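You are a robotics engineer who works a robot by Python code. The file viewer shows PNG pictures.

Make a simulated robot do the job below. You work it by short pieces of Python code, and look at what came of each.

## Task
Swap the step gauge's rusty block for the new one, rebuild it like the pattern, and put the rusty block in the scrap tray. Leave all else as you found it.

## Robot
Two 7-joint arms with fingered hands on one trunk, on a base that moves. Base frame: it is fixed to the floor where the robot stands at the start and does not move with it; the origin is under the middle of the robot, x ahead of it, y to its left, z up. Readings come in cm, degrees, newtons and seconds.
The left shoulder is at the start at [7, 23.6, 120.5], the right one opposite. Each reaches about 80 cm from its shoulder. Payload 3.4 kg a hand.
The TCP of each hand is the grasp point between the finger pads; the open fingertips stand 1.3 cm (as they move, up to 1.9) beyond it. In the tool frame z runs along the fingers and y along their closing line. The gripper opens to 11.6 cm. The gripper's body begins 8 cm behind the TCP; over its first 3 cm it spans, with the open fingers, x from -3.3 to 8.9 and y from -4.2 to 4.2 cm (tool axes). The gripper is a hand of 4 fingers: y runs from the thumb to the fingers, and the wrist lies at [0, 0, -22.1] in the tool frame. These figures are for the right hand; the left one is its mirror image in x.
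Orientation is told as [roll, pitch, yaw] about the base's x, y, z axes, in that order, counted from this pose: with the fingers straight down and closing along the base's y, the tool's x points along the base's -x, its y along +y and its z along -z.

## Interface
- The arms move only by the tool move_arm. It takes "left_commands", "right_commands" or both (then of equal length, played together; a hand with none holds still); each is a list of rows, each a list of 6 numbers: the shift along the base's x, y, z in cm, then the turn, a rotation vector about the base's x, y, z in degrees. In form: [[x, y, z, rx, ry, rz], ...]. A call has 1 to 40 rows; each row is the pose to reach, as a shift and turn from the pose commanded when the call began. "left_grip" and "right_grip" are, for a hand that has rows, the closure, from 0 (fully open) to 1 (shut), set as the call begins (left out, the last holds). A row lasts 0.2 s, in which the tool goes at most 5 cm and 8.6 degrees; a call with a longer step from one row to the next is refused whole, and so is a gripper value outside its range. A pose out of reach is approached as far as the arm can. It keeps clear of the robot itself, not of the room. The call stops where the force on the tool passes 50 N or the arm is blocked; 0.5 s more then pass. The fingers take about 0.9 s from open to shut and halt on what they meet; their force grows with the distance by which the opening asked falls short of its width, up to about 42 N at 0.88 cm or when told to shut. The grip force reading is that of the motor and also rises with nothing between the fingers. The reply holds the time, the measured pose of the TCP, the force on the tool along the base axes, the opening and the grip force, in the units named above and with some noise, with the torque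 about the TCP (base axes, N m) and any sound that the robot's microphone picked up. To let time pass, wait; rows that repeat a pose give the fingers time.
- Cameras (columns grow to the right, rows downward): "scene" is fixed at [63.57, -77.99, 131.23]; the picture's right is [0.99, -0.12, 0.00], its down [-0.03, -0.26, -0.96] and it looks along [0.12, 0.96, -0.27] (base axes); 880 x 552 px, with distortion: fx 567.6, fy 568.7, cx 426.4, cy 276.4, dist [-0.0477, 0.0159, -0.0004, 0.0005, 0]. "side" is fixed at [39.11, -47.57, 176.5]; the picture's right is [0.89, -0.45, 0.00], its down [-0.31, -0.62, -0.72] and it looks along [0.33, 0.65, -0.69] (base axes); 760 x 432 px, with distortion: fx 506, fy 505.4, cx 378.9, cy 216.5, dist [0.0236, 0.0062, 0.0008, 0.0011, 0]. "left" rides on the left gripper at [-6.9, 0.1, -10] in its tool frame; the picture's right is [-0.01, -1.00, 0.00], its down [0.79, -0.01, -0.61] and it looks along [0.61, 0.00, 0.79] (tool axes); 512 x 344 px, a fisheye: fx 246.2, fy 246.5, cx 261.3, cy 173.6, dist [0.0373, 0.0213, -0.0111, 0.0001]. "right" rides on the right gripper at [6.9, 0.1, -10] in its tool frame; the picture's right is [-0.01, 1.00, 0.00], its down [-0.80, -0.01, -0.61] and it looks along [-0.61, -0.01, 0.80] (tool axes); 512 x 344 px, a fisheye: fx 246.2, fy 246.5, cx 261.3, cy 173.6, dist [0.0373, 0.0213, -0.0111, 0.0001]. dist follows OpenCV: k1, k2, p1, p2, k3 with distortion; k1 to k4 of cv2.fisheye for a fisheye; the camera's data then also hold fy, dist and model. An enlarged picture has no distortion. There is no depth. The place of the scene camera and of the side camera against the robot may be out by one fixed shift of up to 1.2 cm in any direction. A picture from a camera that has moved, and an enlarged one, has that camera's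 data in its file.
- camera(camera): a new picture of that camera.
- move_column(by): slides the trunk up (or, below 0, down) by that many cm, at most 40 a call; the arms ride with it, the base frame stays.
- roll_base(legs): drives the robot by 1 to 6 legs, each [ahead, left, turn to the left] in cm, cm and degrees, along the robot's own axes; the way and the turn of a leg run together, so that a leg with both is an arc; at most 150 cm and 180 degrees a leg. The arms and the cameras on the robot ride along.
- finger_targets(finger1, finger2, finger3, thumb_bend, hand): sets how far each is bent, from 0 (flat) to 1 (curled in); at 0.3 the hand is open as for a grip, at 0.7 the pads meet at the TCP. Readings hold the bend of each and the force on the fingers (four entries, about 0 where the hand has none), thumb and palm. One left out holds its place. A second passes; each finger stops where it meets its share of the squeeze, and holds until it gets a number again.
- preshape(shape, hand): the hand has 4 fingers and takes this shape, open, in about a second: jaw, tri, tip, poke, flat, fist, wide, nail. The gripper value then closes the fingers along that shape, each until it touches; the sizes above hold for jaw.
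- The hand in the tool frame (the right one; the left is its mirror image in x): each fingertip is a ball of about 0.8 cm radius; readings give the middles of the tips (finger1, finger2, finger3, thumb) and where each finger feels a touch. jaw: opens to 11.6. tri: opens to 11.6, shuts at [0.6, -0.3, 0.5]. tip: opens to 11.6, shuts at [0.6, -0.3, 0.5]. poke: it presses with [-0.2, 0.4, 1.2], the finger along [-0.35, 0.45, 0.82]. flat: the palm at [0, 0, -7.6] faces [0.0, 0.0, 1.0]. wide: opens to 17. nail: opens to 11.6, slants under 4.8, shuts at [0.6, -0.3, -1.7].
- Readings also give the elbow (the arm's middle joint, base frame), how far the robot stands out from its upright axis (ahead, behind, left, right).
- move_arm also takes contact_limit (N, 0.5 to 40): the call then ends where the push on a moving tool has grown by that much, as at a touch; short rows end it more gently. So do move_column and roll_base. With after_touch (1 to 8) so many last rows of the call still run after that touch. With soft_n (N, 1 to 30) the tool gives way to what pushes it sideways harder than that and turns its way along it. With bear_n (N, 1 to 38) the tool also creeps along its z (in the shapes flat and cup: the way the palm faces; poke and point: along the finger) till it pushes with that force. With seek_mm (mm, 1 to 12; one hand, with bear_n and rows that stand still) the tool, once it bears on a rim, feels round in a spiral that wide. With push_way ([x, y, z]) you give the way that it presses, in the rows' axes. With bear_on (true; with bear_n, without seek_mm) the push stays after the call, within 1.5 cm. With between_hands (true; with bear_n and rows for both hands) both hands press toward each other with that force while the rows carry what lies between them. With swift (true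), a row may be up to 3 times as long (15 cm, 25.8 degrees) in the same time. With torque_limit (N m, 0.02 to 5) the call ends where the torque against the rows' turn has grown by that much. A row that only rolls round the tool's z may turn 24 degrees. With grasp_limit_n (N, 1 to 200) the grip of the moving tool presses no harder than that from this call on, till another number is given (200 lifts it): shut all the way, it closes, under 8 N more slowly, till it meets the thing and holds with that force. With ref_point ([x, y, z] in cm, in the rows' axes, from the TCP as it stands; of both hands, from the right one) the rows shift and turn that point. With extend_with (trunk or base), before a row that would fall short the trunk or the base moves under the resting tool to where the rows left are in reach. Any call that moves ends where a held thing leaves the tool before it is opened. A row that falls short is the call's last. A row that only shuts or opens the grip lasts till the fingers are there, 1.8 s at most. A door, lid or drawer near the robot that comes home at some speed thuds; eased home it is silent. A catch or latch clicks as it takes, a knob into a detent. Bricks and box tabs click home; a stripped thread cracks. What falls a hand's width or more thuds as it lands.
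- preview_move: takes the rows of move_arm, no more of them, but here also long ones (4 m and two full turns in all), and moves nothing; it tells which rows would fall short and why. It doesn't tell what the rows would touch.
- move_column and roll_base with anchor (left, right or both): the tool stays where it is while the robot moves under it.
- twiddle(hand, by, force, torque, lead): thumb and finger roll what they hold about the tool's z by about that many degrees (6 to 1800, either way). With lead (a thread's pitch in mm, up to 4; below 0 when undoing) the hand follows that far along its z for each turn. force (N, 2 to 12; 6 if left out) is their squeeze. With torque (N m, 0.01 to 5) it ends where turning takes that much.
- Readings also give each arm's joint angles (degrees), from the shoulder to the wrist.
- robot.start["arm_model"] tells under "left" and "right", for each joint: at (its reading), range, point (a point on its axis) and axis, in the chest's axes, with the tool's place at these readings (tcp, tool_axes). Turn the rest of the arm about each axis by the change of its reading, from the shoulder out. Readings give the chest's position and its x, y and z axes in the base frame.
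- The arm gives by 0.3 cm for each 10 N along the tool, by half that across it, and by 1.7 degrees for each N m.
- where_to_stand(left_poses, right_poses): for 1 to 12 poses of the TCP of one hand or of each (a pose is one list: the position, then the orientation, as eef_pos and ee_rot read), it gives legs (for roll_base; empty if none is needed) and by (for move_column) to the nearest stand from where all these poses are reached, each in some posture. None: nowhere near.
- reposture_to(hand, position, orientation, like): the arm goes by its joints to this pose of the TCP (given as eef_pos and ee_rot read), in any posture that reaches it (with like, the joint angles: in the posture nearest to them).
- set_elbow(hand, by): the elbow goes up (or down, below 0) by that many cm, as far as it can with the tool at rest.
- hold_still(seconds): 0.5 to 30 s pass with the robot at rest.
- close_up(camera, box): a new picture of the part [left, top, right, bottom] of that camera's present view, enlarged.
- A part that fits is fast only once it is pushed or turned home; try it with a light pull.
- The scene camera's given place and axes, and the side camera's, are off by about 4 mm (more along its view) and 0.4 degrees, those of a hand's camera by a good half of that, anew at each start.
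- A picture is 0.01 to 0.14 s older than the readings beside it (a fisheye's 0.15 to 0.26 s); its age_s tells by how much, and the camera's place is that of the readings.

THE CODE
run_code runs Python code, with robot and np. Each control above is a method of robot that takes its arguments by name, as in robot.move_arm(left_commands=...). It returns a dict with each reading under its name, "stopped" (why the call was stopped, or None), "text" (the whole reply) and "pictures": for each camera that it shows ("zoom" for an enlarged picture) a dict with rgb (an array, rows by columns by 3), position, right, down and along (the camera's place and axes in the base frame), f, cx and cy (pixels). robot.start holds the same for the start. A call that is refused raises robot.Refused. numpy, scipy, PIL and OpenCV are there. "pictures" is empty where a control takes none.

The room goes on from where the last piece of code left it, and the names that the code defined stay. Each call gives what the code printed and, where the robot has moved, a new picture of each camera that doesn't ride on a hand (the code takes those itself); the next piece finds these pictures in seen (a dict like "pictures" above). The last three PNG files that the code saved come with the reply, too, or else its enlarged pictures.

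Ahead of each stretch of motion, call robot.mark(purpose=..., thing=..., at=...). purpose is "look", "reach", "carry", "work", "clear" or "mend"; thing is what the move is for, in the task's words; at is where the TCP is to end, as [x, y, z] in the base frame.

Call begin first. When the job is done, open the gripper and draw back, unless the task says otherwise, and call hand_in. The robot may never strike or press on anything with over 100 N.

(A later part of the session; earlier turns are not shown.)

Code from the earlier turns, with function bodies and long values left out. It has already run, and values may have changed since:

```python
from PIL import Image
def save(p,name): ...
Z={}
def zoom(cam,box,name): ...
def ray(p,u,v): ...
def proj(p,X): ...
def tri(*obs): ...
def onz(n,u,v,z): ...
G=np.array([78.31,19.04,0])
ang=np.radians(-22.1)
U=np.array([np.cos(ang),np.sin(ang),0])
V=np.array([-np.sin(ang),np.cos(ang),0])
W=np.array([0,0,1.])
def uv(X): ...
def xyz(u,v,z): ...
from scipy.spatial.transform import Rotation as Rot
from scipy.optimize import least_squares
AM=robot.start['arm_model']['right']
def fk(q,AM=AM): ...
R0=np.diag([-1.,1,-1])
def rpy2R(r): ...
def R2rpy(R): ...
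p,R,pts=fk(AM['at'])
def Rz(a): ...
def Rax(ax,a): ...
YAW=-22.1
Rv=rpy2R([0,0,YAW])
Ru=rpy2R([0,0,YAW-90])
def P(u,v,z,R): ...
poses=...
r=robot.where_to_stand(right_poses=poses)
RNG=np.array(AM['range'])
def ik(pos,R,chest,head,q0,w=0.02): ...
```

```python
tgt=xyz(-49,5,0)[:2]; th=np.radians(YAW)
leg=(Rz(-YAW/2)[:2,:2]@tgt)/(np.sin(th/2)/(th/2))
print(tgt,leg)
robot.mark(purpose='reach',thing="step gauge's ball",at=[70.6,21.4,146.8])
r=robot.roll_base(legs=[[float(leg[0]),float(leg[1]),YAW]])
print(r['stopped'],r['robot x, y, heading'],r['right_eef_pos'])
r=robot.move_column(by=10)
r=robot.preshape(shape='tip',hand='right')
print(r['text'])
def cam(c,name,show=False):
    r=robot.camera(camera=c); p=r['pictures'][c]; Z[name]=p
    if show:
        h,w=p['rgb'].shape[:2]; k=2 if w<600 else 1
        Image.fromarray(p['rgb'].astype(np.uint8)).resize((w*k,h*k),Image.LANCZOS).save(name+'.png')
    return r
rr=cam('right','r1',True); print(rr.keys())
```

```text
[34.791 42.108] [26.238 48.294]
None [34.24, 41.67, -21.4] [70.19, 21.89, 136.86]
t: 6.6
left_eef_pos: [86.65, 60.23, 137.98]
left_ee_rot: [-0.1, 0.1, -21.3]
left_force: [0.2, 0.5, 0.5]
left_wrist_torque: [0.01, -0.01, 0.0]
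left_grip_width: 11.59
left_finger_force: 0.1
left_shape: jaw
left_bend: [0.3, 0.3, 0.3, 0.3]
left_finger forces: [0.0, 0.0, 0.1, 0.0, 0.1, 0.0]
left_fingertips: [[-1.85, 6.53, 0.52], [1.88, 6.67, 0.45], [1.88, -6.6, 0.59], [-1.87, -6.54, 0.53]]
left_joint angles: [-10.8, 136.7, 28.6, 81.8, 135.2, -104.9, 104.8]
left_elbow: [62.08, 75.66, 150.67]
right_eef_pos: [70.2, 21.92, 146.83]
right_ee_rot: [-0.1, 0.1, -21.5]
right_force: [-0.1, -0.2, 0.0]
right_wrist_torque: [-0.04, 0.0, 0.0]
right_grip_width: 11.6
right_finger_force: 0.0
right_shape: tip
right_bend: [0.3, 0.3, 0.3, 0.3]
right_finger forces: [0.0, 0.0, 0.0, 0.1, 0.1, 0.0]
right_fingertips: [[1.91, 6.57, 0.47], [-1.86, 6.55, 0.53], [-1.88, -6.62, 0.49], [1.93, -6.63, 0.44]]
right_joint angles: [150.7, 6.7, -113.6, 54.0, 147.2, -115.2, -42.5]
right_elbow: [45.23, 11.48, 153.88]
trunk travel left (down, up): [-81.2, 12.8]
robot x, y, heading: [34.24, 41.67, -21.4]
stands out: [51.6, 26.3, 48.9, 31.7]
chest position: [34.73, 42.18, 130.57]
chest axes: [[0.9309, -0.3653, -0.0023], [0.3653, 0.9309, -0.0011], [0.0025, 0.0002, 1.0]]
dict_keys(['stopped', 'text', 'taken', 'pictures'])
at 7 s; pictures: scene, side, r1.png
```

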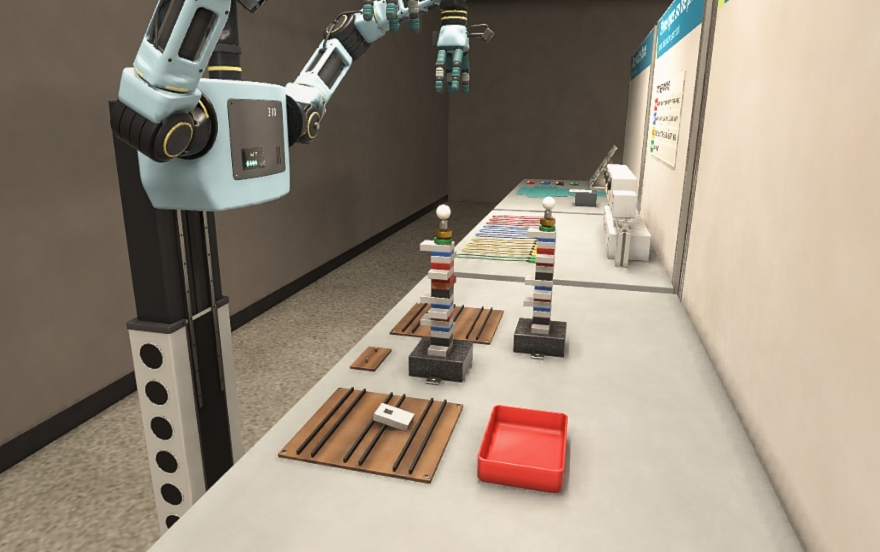

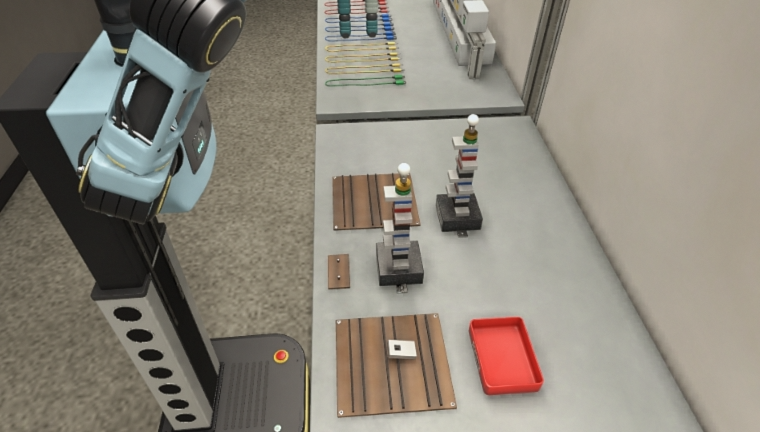

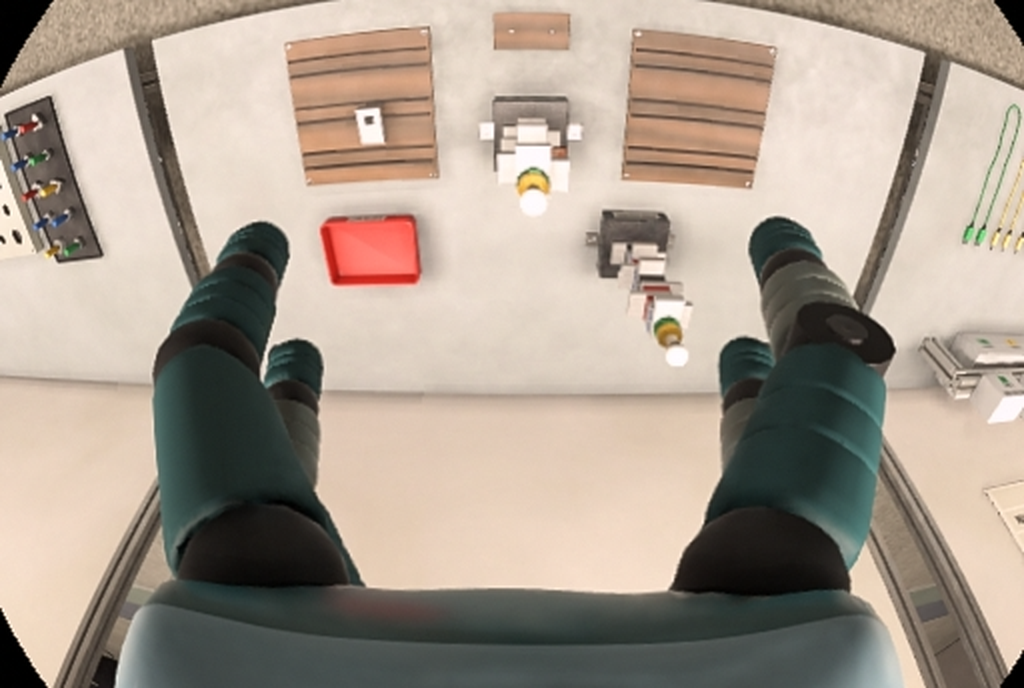

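```python
S=[dict(pos=r['right_eef_pos'],rot=r['right_ee_rot'])]
zoom('right',[232,42,302,112],'r1_g')
zoom('right',[285,100,370,188],'r1_p')
zoom('right',[135,5,230,100],'r1_b')
print({k:v for k,v in Z['r1_g'].items() if k!='rgb'})
print({k:v for k,v in Z['r1_p'].items() if k!='rgb'})
```

```text
r1_g {'f': 1536.1, 'cx': 216.2, 'cy': 902.6} (512, 512, 3)
r1_p {'f': 1319.8, 'cx': -126.0, 'cy': 429.7} (512, 512, 3)
r1_b {'f': 907.9, 'cx': 612.1, 'cy': 791.5} (512, 512, 3)
{'position': array([ 63.84,  24.48, 156.7 ]), 'right': array([ 0.373,  0.928, -0.003]), 'down': array([ 0.739, -0.295,  0.606]), 'along': array([ 0.561, -0.228, -0.795]), 'f': 1536.1, 'cx': 216.2, 'cy': 902.6, 'age_s': 0.198}
{'position': array([ 63.84,  24.48, 156.7 ]), 'right': array([ 0.373,  0.928, -0.003]), 'down': array([ 0.739, -0.295,  0.606]), 'along': array([ 0.561, -0.228, -0.795]), 'f': 1319.8, 'cx': -126.0, 'cy': 429.7, 'age_s': 0.198}
at 7 s; pictures: r1_g.png, r1_p.png, r1_b.png
```

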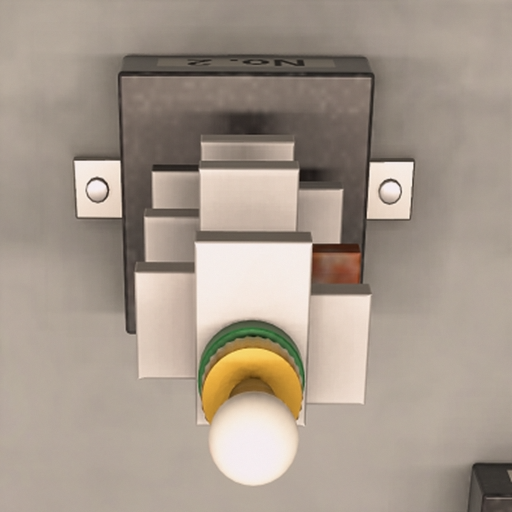

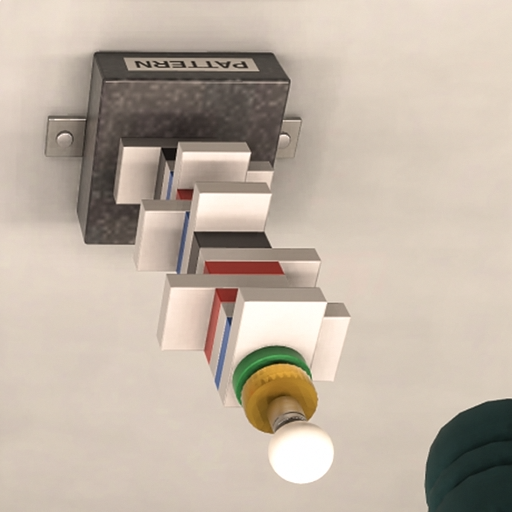

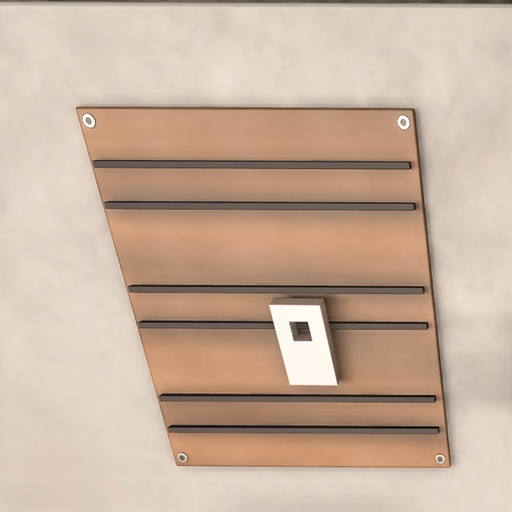

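```python
from scipy.spatial.transform import Slerp
LAST={'r':r}
def pose(r=None):
    r=r or LAST['r']; return np.array(r['right_eef_pos'],float), rpy2R(r['right_ee_rot'])
CMD={'p':pose()[0],'R':pose()[1]}
def resync():
    CMD['p'],CMD['R']=pose()
def mkpath(wps,vmax=4.0,wmax=8.0,acc=1.2,blend=2.5,vend=None,p0=None,R0_=None):
    """wps: list of (pos,R[,vmax on the leg]); returns list of poses, one per row"""
    ps=[CMD['p'] if p0 is None else p0]+[np.array(w[0],float) for w in wps]
    Rs=[CMD['R'] if R0_ is None else R0_]+[w[1] for w in wps]
    vs=[w[2] if len(w)>2 else vmax for w in wps]
    L=[max(np.linalg.norm(ps[i+1]-ps[i]),np.degrees(Rot.from_matrix(Rs[i+1]@Rs[i].T).magnitude())*vmax/wmax,1e-4) for i in range(len(wps))]
    s=np.r_[0,np.cumsum(L)];sl=Slerp(s,Rot.from_matrix(np.array(Rs)))
    lin=lambda x:np.array([np.interp(x,s,np.array(ps)[:,k]) for k in range(3)])
    def at(x):
        x=min(max(x,0),s[-1]);p=lin(x)
        for i in range(1,len(s)-1):
            b=min(blend,L[i-1]/2,L[i]/2)
            if abs(x-s[i])<b:
                t=(x-s[i]+b)/(2*b);p=(1-t)**2*lin(s[i]-b)+2*t*(1-t)*ps[i]+t*t*lin(s[i]+b)
        return p,sl(x).as_matrix()
    xs=np.linspace(0,s[-1],600);ds=xs[1]
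    vl=np.array([vs[min(np.searchsorted(s,x,side='right')-1,len(vs)-1)] for x in xs],float)
    vl[0]=min(vl[0],acc*.4);vl[-1]=min(vl[-1],acc*.3)
    for i in range(1,600): vl[i]=min(vl[i],np.sqrt(vl[i-1]**2+2*acc*ds))
    for i in range(598,-1,-1): vl[i]=min(vl[i],np.sqrt(vl[i+1]**2+2*acc*ds))
    T=np.r_[0,np.cumsum(ds/((vl[1:]+vl[:-1])/2))];n=max(1,int(np.ceil(T[-1])))
    return [at(np.interp(T[-1]*(k+1)/n,T,xs)) for k in range(n)]
def rows_of(path):
    return [[float(x) for x in np.r_[p-CMD['p'],Rot.from_matrix(R@CMD['R'].T).as_rotvec(degrees=True)]] for p,R in path]
def brief(r):
    p,R=pose(r)
    print('t',r['t'],'stop:',r['stopped'],'| uvz',uv(p),'rot',r['right_ee_rot'],'F',r['right_force'],'T',r['right_wrist_torque'],'w',r['right_grip_width'],'gf',r['right_finger_force'])
    print('   tips',r['right_fingertips'],'ff',r['right_finger forces'],'q',r['right_joint angles'])
    known=('t:','left_','right_eef','right_ee_','right_force:','right_wrist','right_grip_w','right_finger_f','right_shape','right_bend','right_finger f','right_fingertips','right_joint','right_elbow','trunk travel','robot x','stands out','chest ')
    for l in r['text'].split('\n'):
        if not l.startswith(known): print('   >',l)
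def run(path,grip=None,**kw):
    rows=rows_of(path)
    if grip is not None: kw['right_grip']=float(grip)
    r=robot.move_arm(right_commands=rows,**kw);LAST['r']=r
    if r['stopped'] or 'bear_n' in kw or 'soft_n' in kw: resync()
    else: CMD['p'],CMD['R']=np.array(path[-1][0],float),path[-1][1]
    brief(r);return r
def go(wps,grip=None,hold=0,pk={},**kw):
    path=mkpath(wps,**pk);path+= [path[-1]]*hold
    return run(path,grip,**kw)
def prev(wps,**pk):
    print(robot.preview_move(right_commands=rows_of(mkpath(wps,**pk)))['text'])
def mark(purpose,thing,at): robot.mark(purpose=purpose,thing=thing,at=[round(float(x),2) for x in at])
print('ball',uv(tri(('r1_g',253.5,438),('s_top',430,103),('d_top',355.5,86))[0]),tri(('r1_g',253.5,438),('s_top',430,103),('d_top',355.5,86)))
PIN=np.array([0.6,-0.3,0.5])
t=xyz(0,0,120.5)-Ru@PIN
prev([(t,Ru)])
mark('reach',"step gauge's ball",t)
r=go([(t,Ru)],grip=0.55)
cam('right','r2',True)
zoom('scene',[380,130,520,260],'s2')
```

```text
ball [ -0.04   0.46 115.44] (array([ 78.45,  19.48, 115.44]), [0.1, 0.2, 0.23])
every row is in reach
right fingertips at the last pose, as now bent (base frame): [[85.1, 17.5, 120.5], [83.6, 14.0, 120.5], [71.4, 19.0, 120.4], [72.8, 22.5, 120.4]]
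t 10.7 stop: None | uvz [  0.43  -0.68 121.02] rot [0.3, -0.2, -111.8] F [-0.1, -0.5, 0.2] T [-0.03, -0.03, 0.0] w 5.18 gf 0.1
   tips [[1.91, 3.43, 0.46], [-1.89, 3.43, 0.52], [-1.89, -3.39, 0.45], [1.85, -3.43, 0.5]] ff [0.1, 0.1, 0.0, 0.0, 0.0, 0.1] q [129.7, 15.4, -121.8, 81.7, 130.7, -80.1, 52.1]
   > right joints allow a turn about the tool's z of: [130.0, -230.0]
s2 {'f': 2387.6, 'cx': 340.2, 'cy': 617.1} (548, 880, 3)
at 11 s; pictures: scene, side, r2.png, s2.png
```

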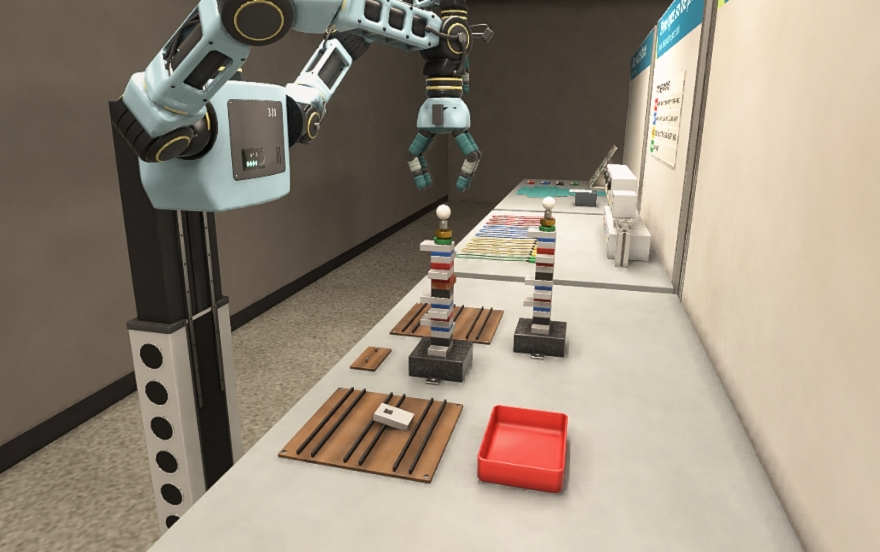

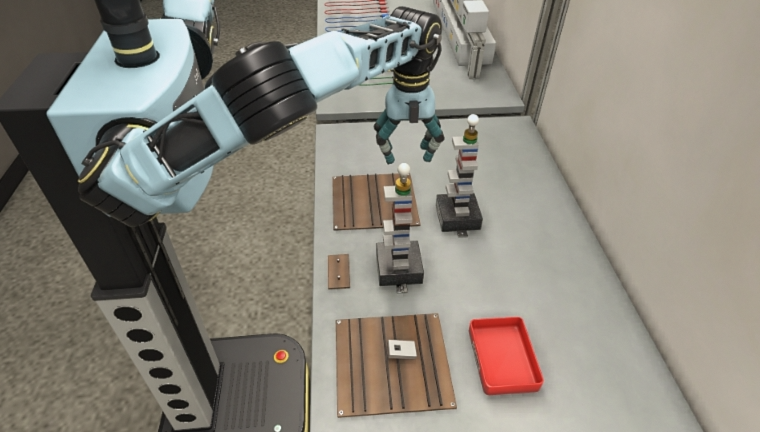

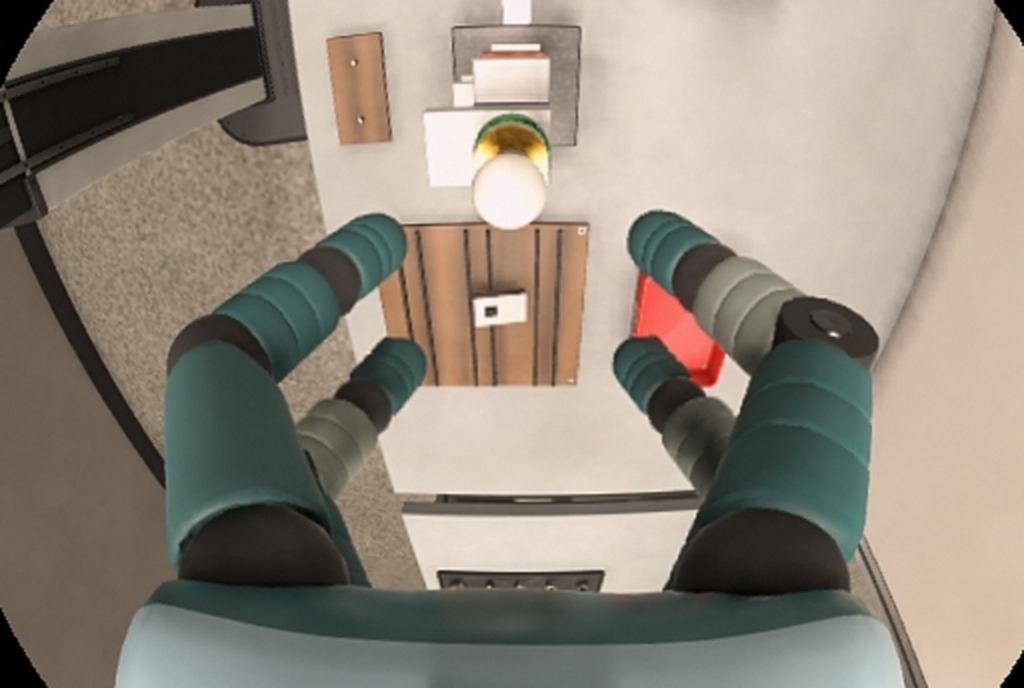

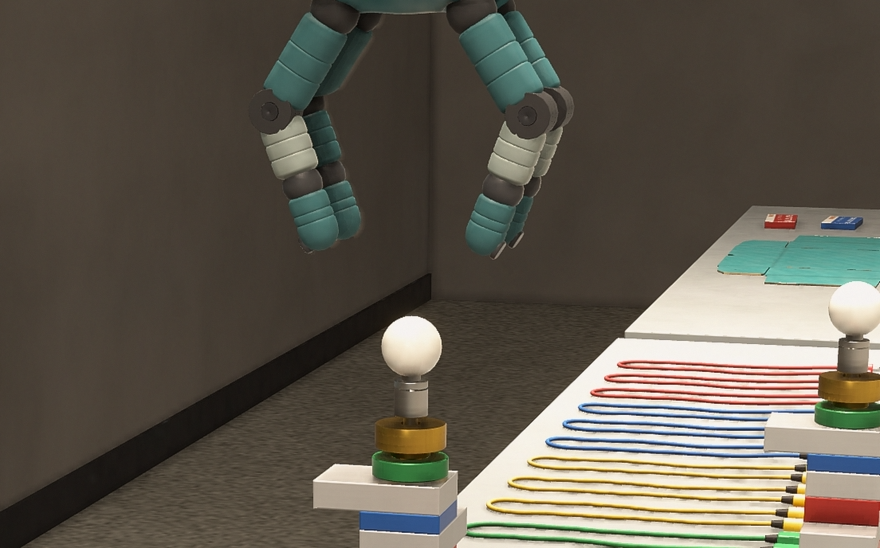

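```python
zoom('right',[205,10,305,120],'r2_g')
zoom('right',[150,8,215,80],'r2_peg')
zoom('right',[200,105,300,200],'r2_b')
```

```text
r2_g {'f': 921.1, 'cx': 284.2, 'cy': 714.9} (512, 512, 3)
r2_peg {'f': 1186.8, 'cx': 706.3, 'cy': 987.8} (512, 512, 3)
r2_b {'f': 1215.2, 'cx': 315.1, 'cy': 365.8} (512, 512, 3)
at 11 s; pictures: r2_g.png, r2_peg.png, r2_b.png
```

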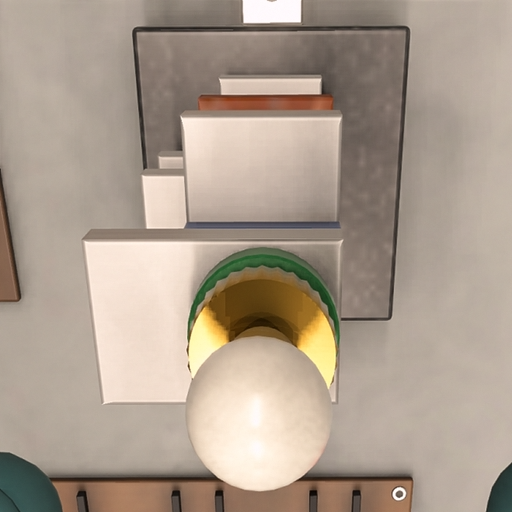

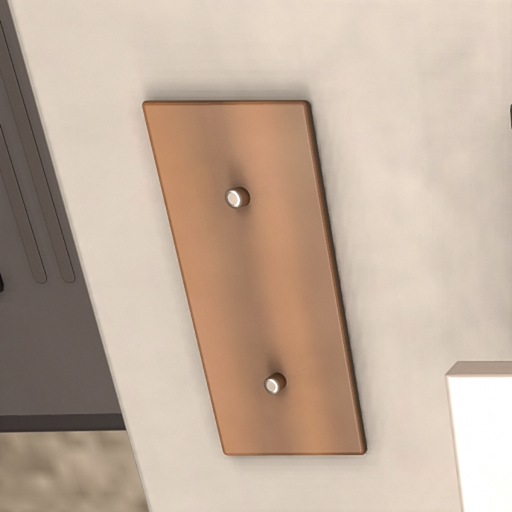

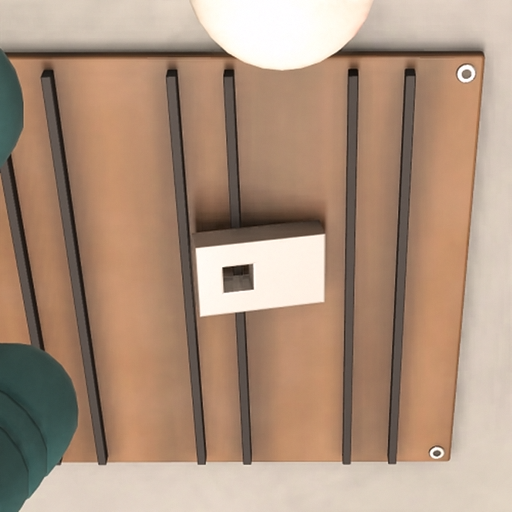

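```python
OBS={
'ball':[('s_top',430,103),('s_ball',424,119),('d_top',355.5,86),('r1_g',253.5,438),('r2_g',259,414)],
'pball':[('p_top',461.5,82),('dp_top',380,73),('r1_p',301,452)],
'S1':[('s_new',81,55),('d_tray',59,89),('r_tray',407,163),('r1_b',403,122)],
'S2':[('s_new',794,151),('d_tray',366,70),('r_tray',294,352),('r1_b',440,459),('r2_b',466,74)],
'S3':[('d_tray',420,349),('r_tray',99,288),('r1_b',181,458),('r2_b',436,453)],
'S4':[('d_tray',67,375),('r_tray',182,73),('r1_b',89,121)],
'peg1':[('s_peg',167,261),('d_mid',54,338),('r_gauge',262,90),('r2_peg',271,384)],
'peg2':[('s_peg',227,196),('d_mid',51,257),('r_gauge',313,110),('r2_peg',233,198)],
'nA':[('s_new',332,138),('d_new',220,114),('r_new',324,223),('r1_b',320,305),('r2_b',195,247)],
'nB':[('s_new',528,206),('d_new',526,130),('r_new',257,327),('r1_b',337,385),('r2_b',325,234)],
'nC':[('s_new',488,273),('d_new',551,306),('r_new',172,297),('r1_b',290,385),('r2_b',324,302)],
'nD':[('s_new',284,203),('d_new',238,291),('r_new',234,192),('r1_b',269,305),('r2_b',200,316)],
'b1a':[('s_ball',190,437),('d_top',241,254),('r1_g',196,241),('r2_g',102,404)],
'b1b':[('s_ball',241,400),('d_top',233,189),('r1_g',311,241),('r2_g',82,240)],
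'b1c':[('s_ball',490,457),('d_top',403,247),('r1_g',197,424),('r2_g',338,403)],
'b1d':[('s_ball',532,417),('r1_g',305,424),('r2_g',342,240)],
'b2d':[('s_ball',554,503),('r1_g',365,403),('r2_g',342,119)],
'b2b':[('r1_g',371,294),('r2_g',180,119)],
}
def kind(p):
    if np.allclose(p['position'],Z['scene0']['position'],atol=.05): return 'scene'
    if np.allclose(p['position'],Z['side0']['position'],atol=.05): return 'side'
    return 'h'+str(np.round(p['position'],2))
CAL={'scene':np.zeros(6),'side':np.zeros(6),'hand':np.zeros(6)}
def corr(p,cal=None,shot=True):
    cal=cal or CAL;k=kind(p);q=dict(p)
    M=np.array([p['right'],p['down'],p['along']],float).T
    u_,_,v_=np.linalg.svd(M);M=u_@v_
    pos=np.array(p['position'],float)
    if k in('scene','side'):
        c=cal[k];pos=pos+c[:3];M=M@Rot.from_rotvec(c[3:],degrees=True).as_matrix()
    else:
        c=cal['hand'];pos=pos+M@c[:3];M=M@Rot.from_rotvec(c[3:],degrees=True).as_matrix()
        if shot and k in cal:
            c=cal[k];pos=pos+c[:3];M=Rot.from_rotvec(c[3:],degrees=True).as_matrix()@M
    q['position']=pos;q['right'],q['down'],q['along']=M.T
    return q
def ba(verbose=True):
    names=list(OBS);pics=sorted({o[0] for v in OBS.values() for o in v})
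    shots=sorted({kind(Z[n]) for n in pics}-{'scene','side'});keys=['scene','side','hand']+shots
    x0=np.r_[np.zeros(6*len(keys)),np.concatenate([tri(*OBS[n])[0] for n in names])]
    def un(x): return {k:x[6*i:6*i+6] for i,k in enumerate(keys)},x[6*len(keys):].reshape(-1,3)
    def f(x):
        cal,X=un(x);cp={n:corr(Z[n],cal) for n in pics};res=[]
        for n,Xi in zip(names,X):
            for o in OBS[n]: res+=list((proj(cp[o[0]],Xi)[0]-o[1:])/1.0)
        res+=list((cal['scene'][:3]-cal['side'][:3])/.5)+list((cal['scene'][:3]+cal['side'][:3])/2/.7)+list(cal['scene'][3:]/.3)+list(cal['side'][3:]/.3)
        res+=list(cal['hand'][:3]/.18)+list(cal['hand'][3:]/.2)
        for k in shots: res+=list(cal[k][:3]/.04)+list(cal[k][3:]/.1)
        return np.array(res)
    s=least_squares(f,x0,loss='soft_l1',f_scale=2);cal,X=un(s.x);CAL.clear();CAL.update(cal)
    cov=np.linalg.inv(s.jac.T@s.jac);sd=np.sqrt(np.diag(cov))
    global LM;LM=dict(zip(names,X))
    if verbose:
        for i,k in enumerate(keys): print(k,cal[k],sd[6*i:6*i+6])
        for i,n in enumerate(names): print(n,uv(LM[n]),sd[6*len(keys)+3*i:][:3].round(2),[float(np.linalg.norm(proj(corr(Z[o[0]]),LM[n])[0]-o[1:]).round(1)) for o in OBS[n]])
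ba()
```

```text
scene [ 0.126  0.719  0.125 -0.276  0.015 -0.273] [0.229 0.256 0.297 0.14  0.141 0.09 ]
side [ 0.001  0.455 -0.126  0.039  0.194 -0.261] [0.242 0.262 0.257 0.136 0.146 0.101]
hand [ 0.055  0.075  0.056  0.065 -0.069  0.018] [0.068 0.12  0.148 0.093 0.097 0.121]
h[ 33.82  -5.55 146.72] [-0.002 -0.004  0.007  0.02  -0.014 -0.036] [0.039 0.039 0.039 0.085 0.075 0.081]
h[ 63.84  24.48 156.7 ] [ 0.005  0.006  0.     0.016 -0.001 -0.043] [0.039 0.039 0.038 0.073 0.08  0.078]
h[ 80.94  24.6  130.94] [-0.003 -0.004 -0.007  0.041  0.034  0.067] [0.04  0.04  0.038 0.091 0.092 0.083]
ball [ -0.     0.59 115.37] [0.07 0.06 0.2 ] [0.5, 0.1, 0.9, 0.9, 0.8]
pball [ 17.05  16.55 115.39] [0.11 0.11 0.21] [0.3, 0.3, 0.4]
S1 [-14.35 -13.57  86.47] [0.09 0.1  0.26] [0.2, 0.3, 0.6, 0.5]
S2 [  6.3  -13.63  86.5 ] [0.09 0.09 0.25] [0.4, 1.0, 0.2, 0.2, 0.2]
S3 [  6.23 -33.29  86.49] [0.1  0.1  0.27] [0.3, 0.3, 0.5, 0.3]
S4 [-14.37 -33.2   86.41] [0.1  0.1  0.28] [0.2, 0.2, 0.2]
peg1 [-14.02  -1.91  87.26] [0.09 0.11 0.26] [0.5, 0.7, 0.7, 0.4]
peg2 [-14.     3.27  87.27] [0.1  0.12 0.26] [0.4, 0.5, 0.8, 0.2]
nA [ -4.48 -20.11  88.67] [0.08 0.08 0.25] [1.0, 0.4, 0.6, 0.2, 0.2]
nB [  0.8  -20.17  87.59] [0.08 0.08 0.25] [0.7, 0.5, 0.1, 0.6, 0.3]
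nC [  0.77 -23.56  87.59] [0.08 0.08 0.25] [0.2, 0.2, 0.5, 0.3, 0.5]
nD [ -4.5  -23.53  88.68] [0.08 0.08 0.25] [0.5, 0.3, 1.1, 0.3, 0.2]
b1a [ -3.75  -1.07 109.84] [0.07 0.07 0.21] [0.5, 0.5, 0.5, 0.3]
b1b [ -3.74   2.29 109.81] [0.07 0.07 0.21] [0.3, 0.8, 1.2, 0.7]
b1c [  1.65  -1.08 109.82] [0.07 0.07 0.21] [0.2, 0.7, 0.7, 0.7]
b1d [  1.64   2.28 109.82] [0.07 0.07 0.21] [0.5, 0.6, 0.2]
b2d [  1.67   4.24 107.81] [0.08 0.08 0.21] [0.2, 1.5, 0.7]
b2b [ -1.74   4.26 107.92] [0.08 0.08 0.24] [0.1, 0.1]
at 11 s; pictures: none, as the robot has not moved
```

```python
G=xyz(-0.02,0.6,0)
ps=[]
for i in range(6):
    p=robot.camera(camera='right')['pictures']['right'];ps.append(np.r_[p['position'],p['right'],p['along']])
print(np.array(ps))
def cz(n): return corr(Z[n])
def ctri(*obs): 
    X,e=tri(*[(cz(n),u,v) for n,u,v in obs]);return uv(X),e
def conz(n,u,v,z): return uv(onz(cz(n),u,v,z))
def onv(n,u,v,vv):
    o,d=ray(cz(n),u,v);return uv(o+d*(vv-(o-G)@V)/(d@V))
def onu(n,u,v,uu):
    o,d=ray(cz(n),u,v);return uv(o+d*(uu-(o-G)@U)/(d@U))
for nm,a,b in [('sock top',383,205),('sock bot',382,282),('sock botR',462,283),('nut top',338,303),('nut bot',338,358),('nut R',507,305),('collar',376,380),('collarR',469,380),('green top',330,381),('green bot',331,425),('greenR',512,383),('studL',407,298),('studR',438,298)]:
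    print(nm,onv('s_ball',a,b,0))
for nm,n,a,b in [('b1 top','s_top',471,310),('b1 bot','s_top',471,347),('blue bot','s_top',470,376),('b2 bot','s_top',470,416),('red bot','s_top',469,458),('red2 bot','s_mid',468,112),('rusty bot','s_mid',468,151),('black bot','s_mid',467,203),('b5 bot','s_mid',466,242)]:
    print(nm,onv(n,a,b,-1.7))
print(ctri(('s_peg',167,288),('d_mid',55,349)),ctri(('s_peg',227,222),('d_mid',52,268)))
```

```text
[[ 80.94   24.6   130.94    0.925  -0.381   0.004  -0.228  -0.564  -0.794]
 [ 80.94   24.6   130.94    0.925  -0.381   0.004  -0.228  -0.564  -0.794]
 [ 80.94   24.6   130.94    0.925  -0.381   0.004  -0.228  -0.564  -0.794]
 [ 80.94   24.6   130.94    0.925  -0.381   0.004  -0.228  -0.564  -0.794]
 [ 80.94   24.6   130.94    0.925  -0.381   0.004  -0.228  -0.564  -0.794]
 [ 80.94   24.6   130.94    0.925  -0.381   0.004  -0.228  -0.564  -0.794]]
sock top [ -0.7   -0.   113.82]
sock bot [ -0.7   -0.   112.45]
sock botR [  0.74   0.   112.52]
nut top [ -1.5   -0.   112.03]
nut bot [ -1.49   0.   111.05]
nut R [  1.55  -0.   112.17]
collar [ -0.79   0.   110.69]
collarR [  0.89   0.   110.79]
green top [ -1.63  -0.   110.62]
green bot [ -1.61  -0.   109.83]
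greenR [  1.67  -0.   110.78]
studL [ -0.25   0.   112.19]
studR [  0.31  -0.   112.22]
b1 top [  1.69  -1.7  109.82]
b1 bot [  1.71  -1.7  108.74]
blue bot [  1.69  -1.7  107.89]
b2 bot [  1.71  -1.7  106.72]
red bot [  1.7   -1.7  105.47]
red2 bot [  1.71  -1.7  103.06]
rusty bot [  1.73  -1.7  101.88]
black bot [  1.72  -1.7  100.3 ]
b5 bot [ 1.71 -1.7  99.1 ]
(array([-13.98,  -2.55,  86.42]), [0.02, 0.02]) (array([-14.  ,   2.69,  86.39]), [0.0, 0.0])
at 11 s; pictures: none, as the robot has not moved
```

```python
resync()
def run(path,grip=None,**kw):
    rows=rows_of(path)
    if grip is not None: kw['right_grip']=float(grip)
    r=robot.move_arm(right_commands=rows,**kw);LAST['r']=r
    resync();brief(r);return r
def still(n=1): return [(CMD['p'].copy(),CMD['R'].copy())]*n
def gw(w): return 1-w/11.6
PA=np.array([1.88,0,0.48])
t=xyz(0.02,0,115.25)-Ru@PA
mark('reach',"step gauge's ball",t)
r=go([(t,Ru)],grip=gw(3.8),pk=dict(vmax=2.5))
print('pinch at',uv(pose()[0]+pose()[1]@PA))
cam('right','r3',True)
zoom('scene',[410,175,480,250],'s3')
zoom('side',[372,140,436,200],'d3')
```

```text
t 12.1 stop: None | uvz [ -0.29  -2.09 115.74] rot [-0.5, 0.0, -112.3] F [0.0, 0.6, 1.2] T [-0.01, -0.01, -0.02] w 3.74 gf 0.2
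   tips [[1.8, 2.77, 0.44], [-1.94, 2.69, 0.53], [-1.9, -2.67, 0.56], [1.9, -2.6, 0.54]] ff [0.1, 0.1, 0.0, 0.0, 0.1, 0.1] q [125.8, 17.6, -123.7, 87.5, 126.7, -74.0, 55.1]
   > right joints allow a turn about the tool's z of: [130.0, -230.0]
pinch at [ -0.29  -0.21 115.26]
s3 {'f': 4151.0, 'cx': 303.8, 'cy': 741.1} (548, 880, 3)
d3 {'f': 3659.2, 'cx': 198.3, 'cy': 553.9} (434, 760, 3)
at 12 s; pictures: scene, side, r3.png, s3.png, d3.png
```

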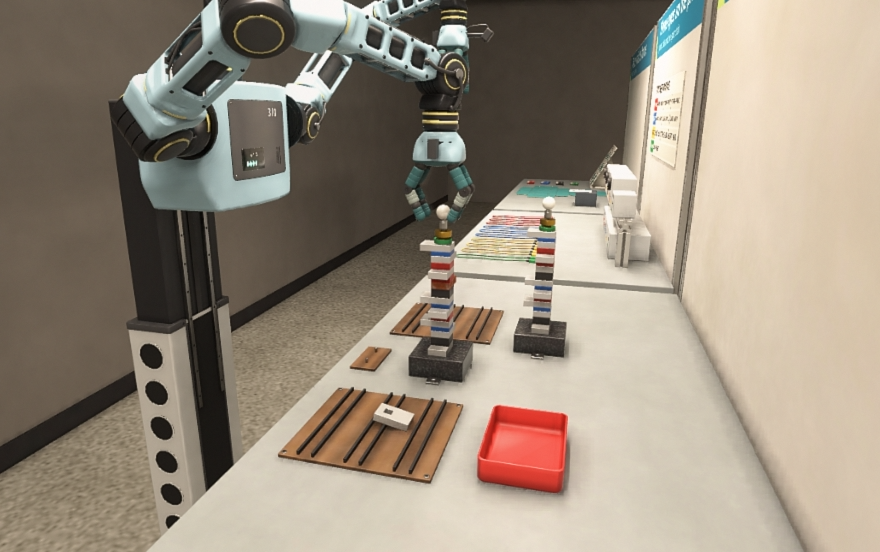

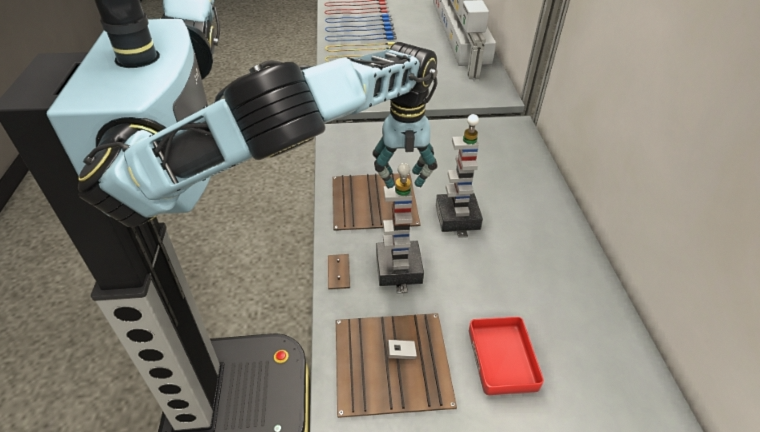

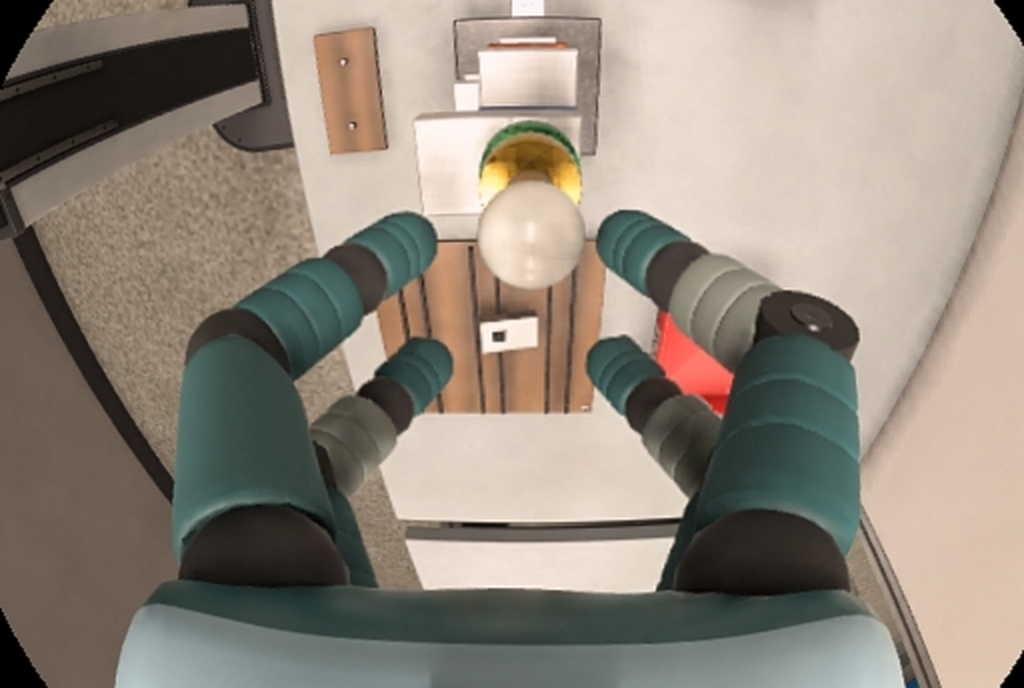

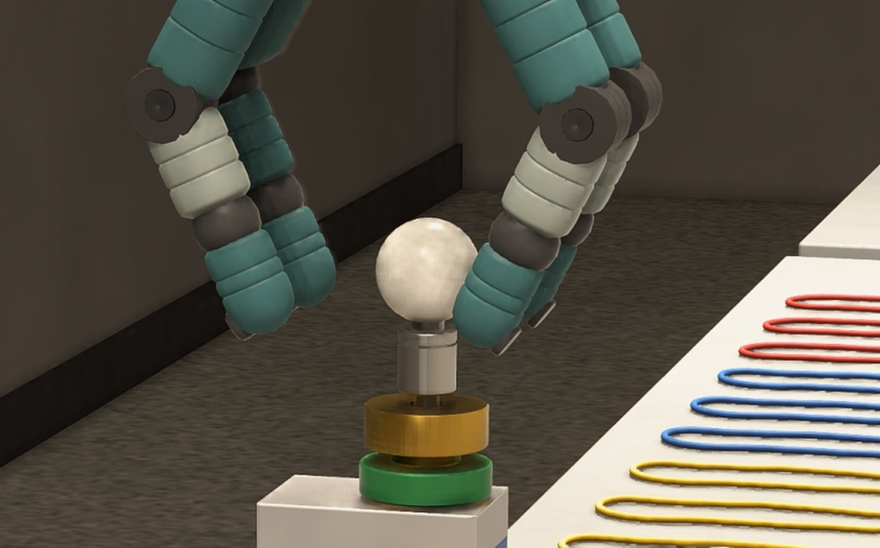

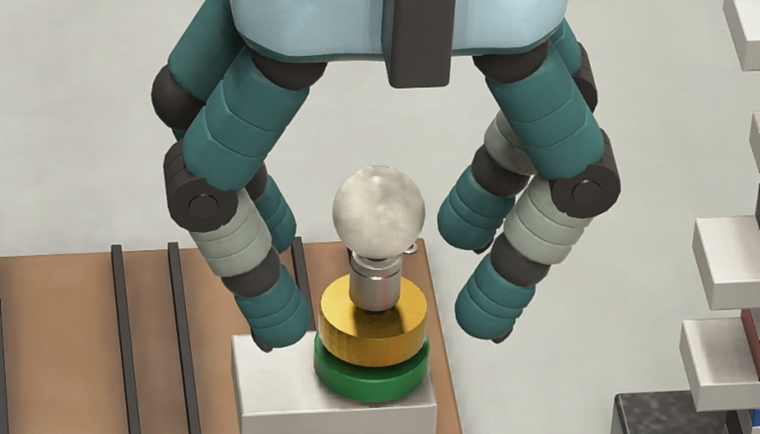

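```python
Z['r0']=robot.start['pictures']['right']
def camM(p): 
    M=np.array([p['right'],p['down'],p['along']],float).T;u_,_,v_=np.linalg.svd(M);return u_@v_
for n,pos,rot in [('r0',robot.start['right_eef_pos'],robot.start['right_ee_rot']),('right0',robot.start['right_eef_pos'],robot.start['right_ee_rot']),('r1',S[0]['pos'],S[0]['rot']),('r2',xyz(0.45,-1.28,121.02),[0.3,-0.2,-111.8]),('r3',LAST['r']['right_eef_pos'],LAST['r']['right_ee_rot'])]:
    R=rpy2R(rot);print(n,R.T@(Z[n]['position']-np.array(pos)),Rot.from_matrix(R.T@camM(Z[n])).as_euler('zyx',degrees=True),Z[n]['position'])
p=robot.camera(camera='right')['pictures']['right'];print(p['position'],p['along'])
zoom('right',[195,55,325,185],'r3_g')
```

```text
r0 [ 7.013  0.137 -9.942] [ 90.64  -37.179   0.552] [ 33.82  -5.55 146.72]
right0 [ 7.013  0.137 -9.942] [ 90.64  -37.179   0.552] [ 33.82  -5.55 146.72]
r1 [ 6.873  0.034 -9.858] [ 90.525 -37.392   0.378] [ 63.84  24.48 156.7 ]
r2 [ 6.787  0.003 -9.944] [ 90.717 -37.25    0.484] [ 80.94  24.6  130.94]
r3 [ 6.941  0.05  -9.851] [ 90.755 -37.338   0.482] [ 80.22  24.15 125.59]
[ 80.22  24.15 125.59] [-0.243 -0.556 -0.795]
r3_g {'f': 883.3, 'cx': 261.2, 'cy': 468.5} (512, 512, 3)
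at 12 s; pictures: r3_g.png
```

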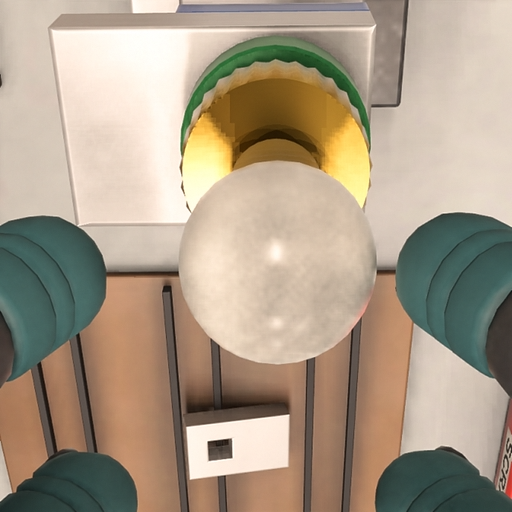

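```python
HE=[]
for n,pos,rot in [('r0',robot.start['right_eef_pos'],robot.start['right_ee_rot']),('r1',S[0]['pos'],S[0]['rot']),('r2',xyz(0.45,-1.28,121.02),[0.3,-0.2,-111.8]),('r3',LAST['r']['right_eef_pos'],LAST['r']['right_ee_rot'])]:
    HE.append((np.array(pos,float),rpy2R(rot),np.array(Z[n]['position']),camM(Z[n])))
HEc={}
def he_fit():
    HEc['R']=Rot.from_matrix(np.array([R.T@M for p,R,c,M in HE])).mean().as_matrix()
    HEc['t']=np.mean([(M@HEc['R'].T).T@(c-p) for p,R,c,M in HE],0)
he_fit()
def tool_from_cam(p):
    R=camM(p)@HEc['R'].T;return np.array(p['position'])-R@HEc['t'],R
LOG=[]
def resync(add=True):
    p=robot.camera(camera='right')['pictures']['right'];LAST['cam']=p
    if add:
        pp,RR=pose();HE.append((pp,RR,np.array(p['position']),camM(p)));he_fit()
    CMD['p'],CMD['R']=tool_from_cam(p)
def run(path,grip=None,**kw):
    rows=rows_of(path)
    if grip is not None: kw['right_grip']=float(grip)
    p0=CMD['p'].copy()
    r=robot.move_arm(right_commands=rows,**kw);LAST['r']=r
    resync();brief(r)
    e=CMD['p']-path[-1][0];er=Rot.from_matrix(CMD['R']@path[-1][1].T).as_rotvec(degrees=True)
    LOG.append((p0,path[-1][0],e,er))
    print('   tcp',uv(CMD['p']),'err uvz',np.round([e@U,e@V,e[2]],2),'rot err',np.round([er@U,er@V,er[2]],2))
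    return r
def tp(P): return uv(CMD['p']+CMD['R']@np.array(P))
resync(False);print(tp(PA))
t=xyz(0.02,0,115.25)-Ru@PA
r=run([(t,Ru)]*2)
print(tp(PA))
zoom('right',[195,55,325,185],'r4_g')
```

```text
[ -0.29  -0.18 115.22]
t 12.8 stop: None | uvz [  0.04  -1.7  115.59] rot [0.1, 0.1, -111.9] F [0.7, -0.2, 0.6] T [0.0, 0.03, 0.01] w 3.8 gf 0.1
   tips [[1.8, 2.77, 0.44], [-1.94, 2.69, 0.53], [-1.9, -2.67, 0.56], [1.9, -2.6, 0.54]] ff [0.0, 0.1, 0.0, 0.0, 0.0, 0.1] q [125.5, 17.2, -123.5, 86.9, 126.2, -73.7, 54.7]
   > right joints allow a turn about the tool's z of: [130.0, -230.0]
   tcp [  0.1   -1.77 115.79] err uvz [0.08 0.11 0.06] rot err [ 0.01 -0.22  0.15]
[  0.1    0.11 115.31]
r4_g {'f': 883.3, 'cx': 261.2, 'cy': 468.5} (512, 512, 3)
at 13 s; pictures: scene, side, r4_g.png
```

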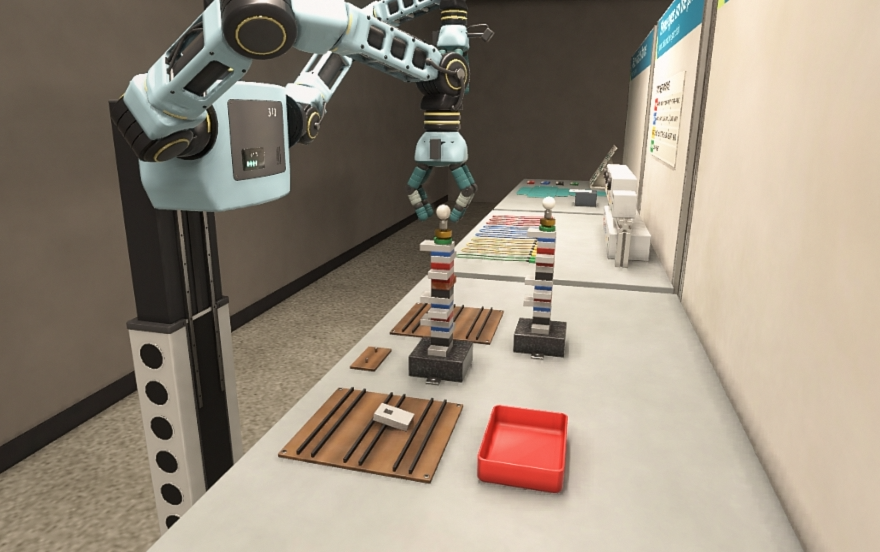

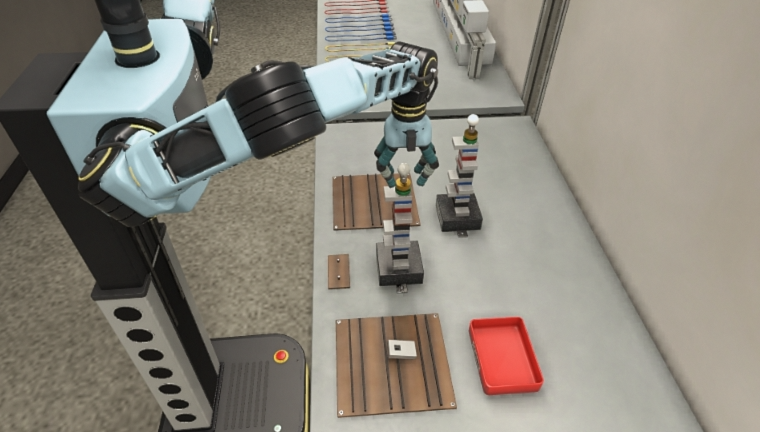

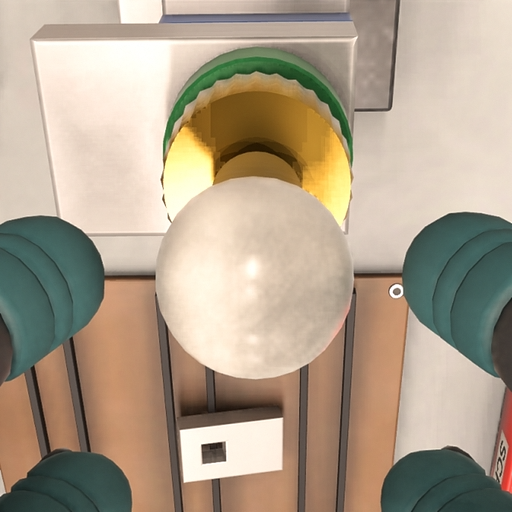

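```python
r=run(still(2),grip=1.0,grasp_limit_n=14)
zoom('right',[195,55,325,185],'r5_g')
mark('work',"step gauge's ball",CMD['p']+W*0.6)
p0=CMD['p'].copy();R_=CMD['R'].copy()
r=run([(p0+W*0.15*(i+1),R_) for i in range(4)],contact_limit=4)
zoom('right',[195,55,325,185],'r6_g')
zoom('scene',[415,195,475,250],'s6')
```

```text
t 14.5 stop: None | uvz [  0.01  -1.73 115.64] rot [0.2, 0.1, -111.9] F [0.2, -0.1, 0.7] T [0.03, -0.03, -0.01] w 1.3 gf 12.6
   tips [[1.91, 1.9, 0.45], [-1.94, 0.77, 0.48], [-1.88, -0.76, 0.51], [1.87, -1.99, 0.55]] ff [1.0, 0.0, 0.0, 0.0, 0.5, 0.0] q [125.6, 17.3, -123.5, 87.1, 126.2, -73.7, 54.7]
   > right_mean force: [0.04, 0.08, 0.05]
   > right_touch: [[1.92, 1.22, 0.44], -, -, [1.93, -1.33, 0.44]]
   > right joints allow a turn about the tool's z of: [130.0, -230.0]
   tcp [  0.18  -1.78 115.73] err uvz [ 0.08 -0.   -0.06] rot err [ 0.09 -0.07  0.09]
r5_g {'f': 883.3, 'cx': 261.2, 'cy': 468.5} (512, 512, 3)
t 15.6 stop: stopped in row 3 (right hand): the force on the tool changed by as much as was asked; the commanded pose now lies on the row's line, as far along as the tool got | uvz [  0.09  -1.92 115.86] rot [0.2, 0.1, -111.9] F [0.0, 0.7, -0.2] T [0.0, 0.01, 0.0] w 1.45 gf 14.0
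   tips [[1.88, 1.69, 0.38], [-1.89, 0.44, 0.44], [-1.84, -0.47, 0.3], [1.85, -1.74, 0.39]] ff [12.6, 0.1, 0.0, 0.0, 12.7, 0.0] q [125.5, 17.4, -123.3, 87.1, 126.0, -73.8, 54.8]
   > right_touch: [[1.85, 1.19, 0.33], -, -, [1.84, -1.21, 0.24]]
   > right joints allow a turn about the tool's z of: [130.0, -230.0]
   > heard: pop
   > stopped in row 3 (right hand): the force on the tool changed by as much as was asked; the commanded pose now lies on the row's line, as far along as the tool got
   tcp [  0.14  -1.79 115.77] err uvz [-0.04 -0.01 -0.56] rot err [-0.02 -0.01 -0.01]
r6_g {'f': 883.3, 'cx': 261.2, 'cy': 468.5} (512, 512, 3)
s6 {'f': 5664.0, 'cx': 254.1, 'cy': 811.4} (548, 880, 3)
at 16 s; pictures: scene, side, r5_g.png, r6_g.png, s6.png
```

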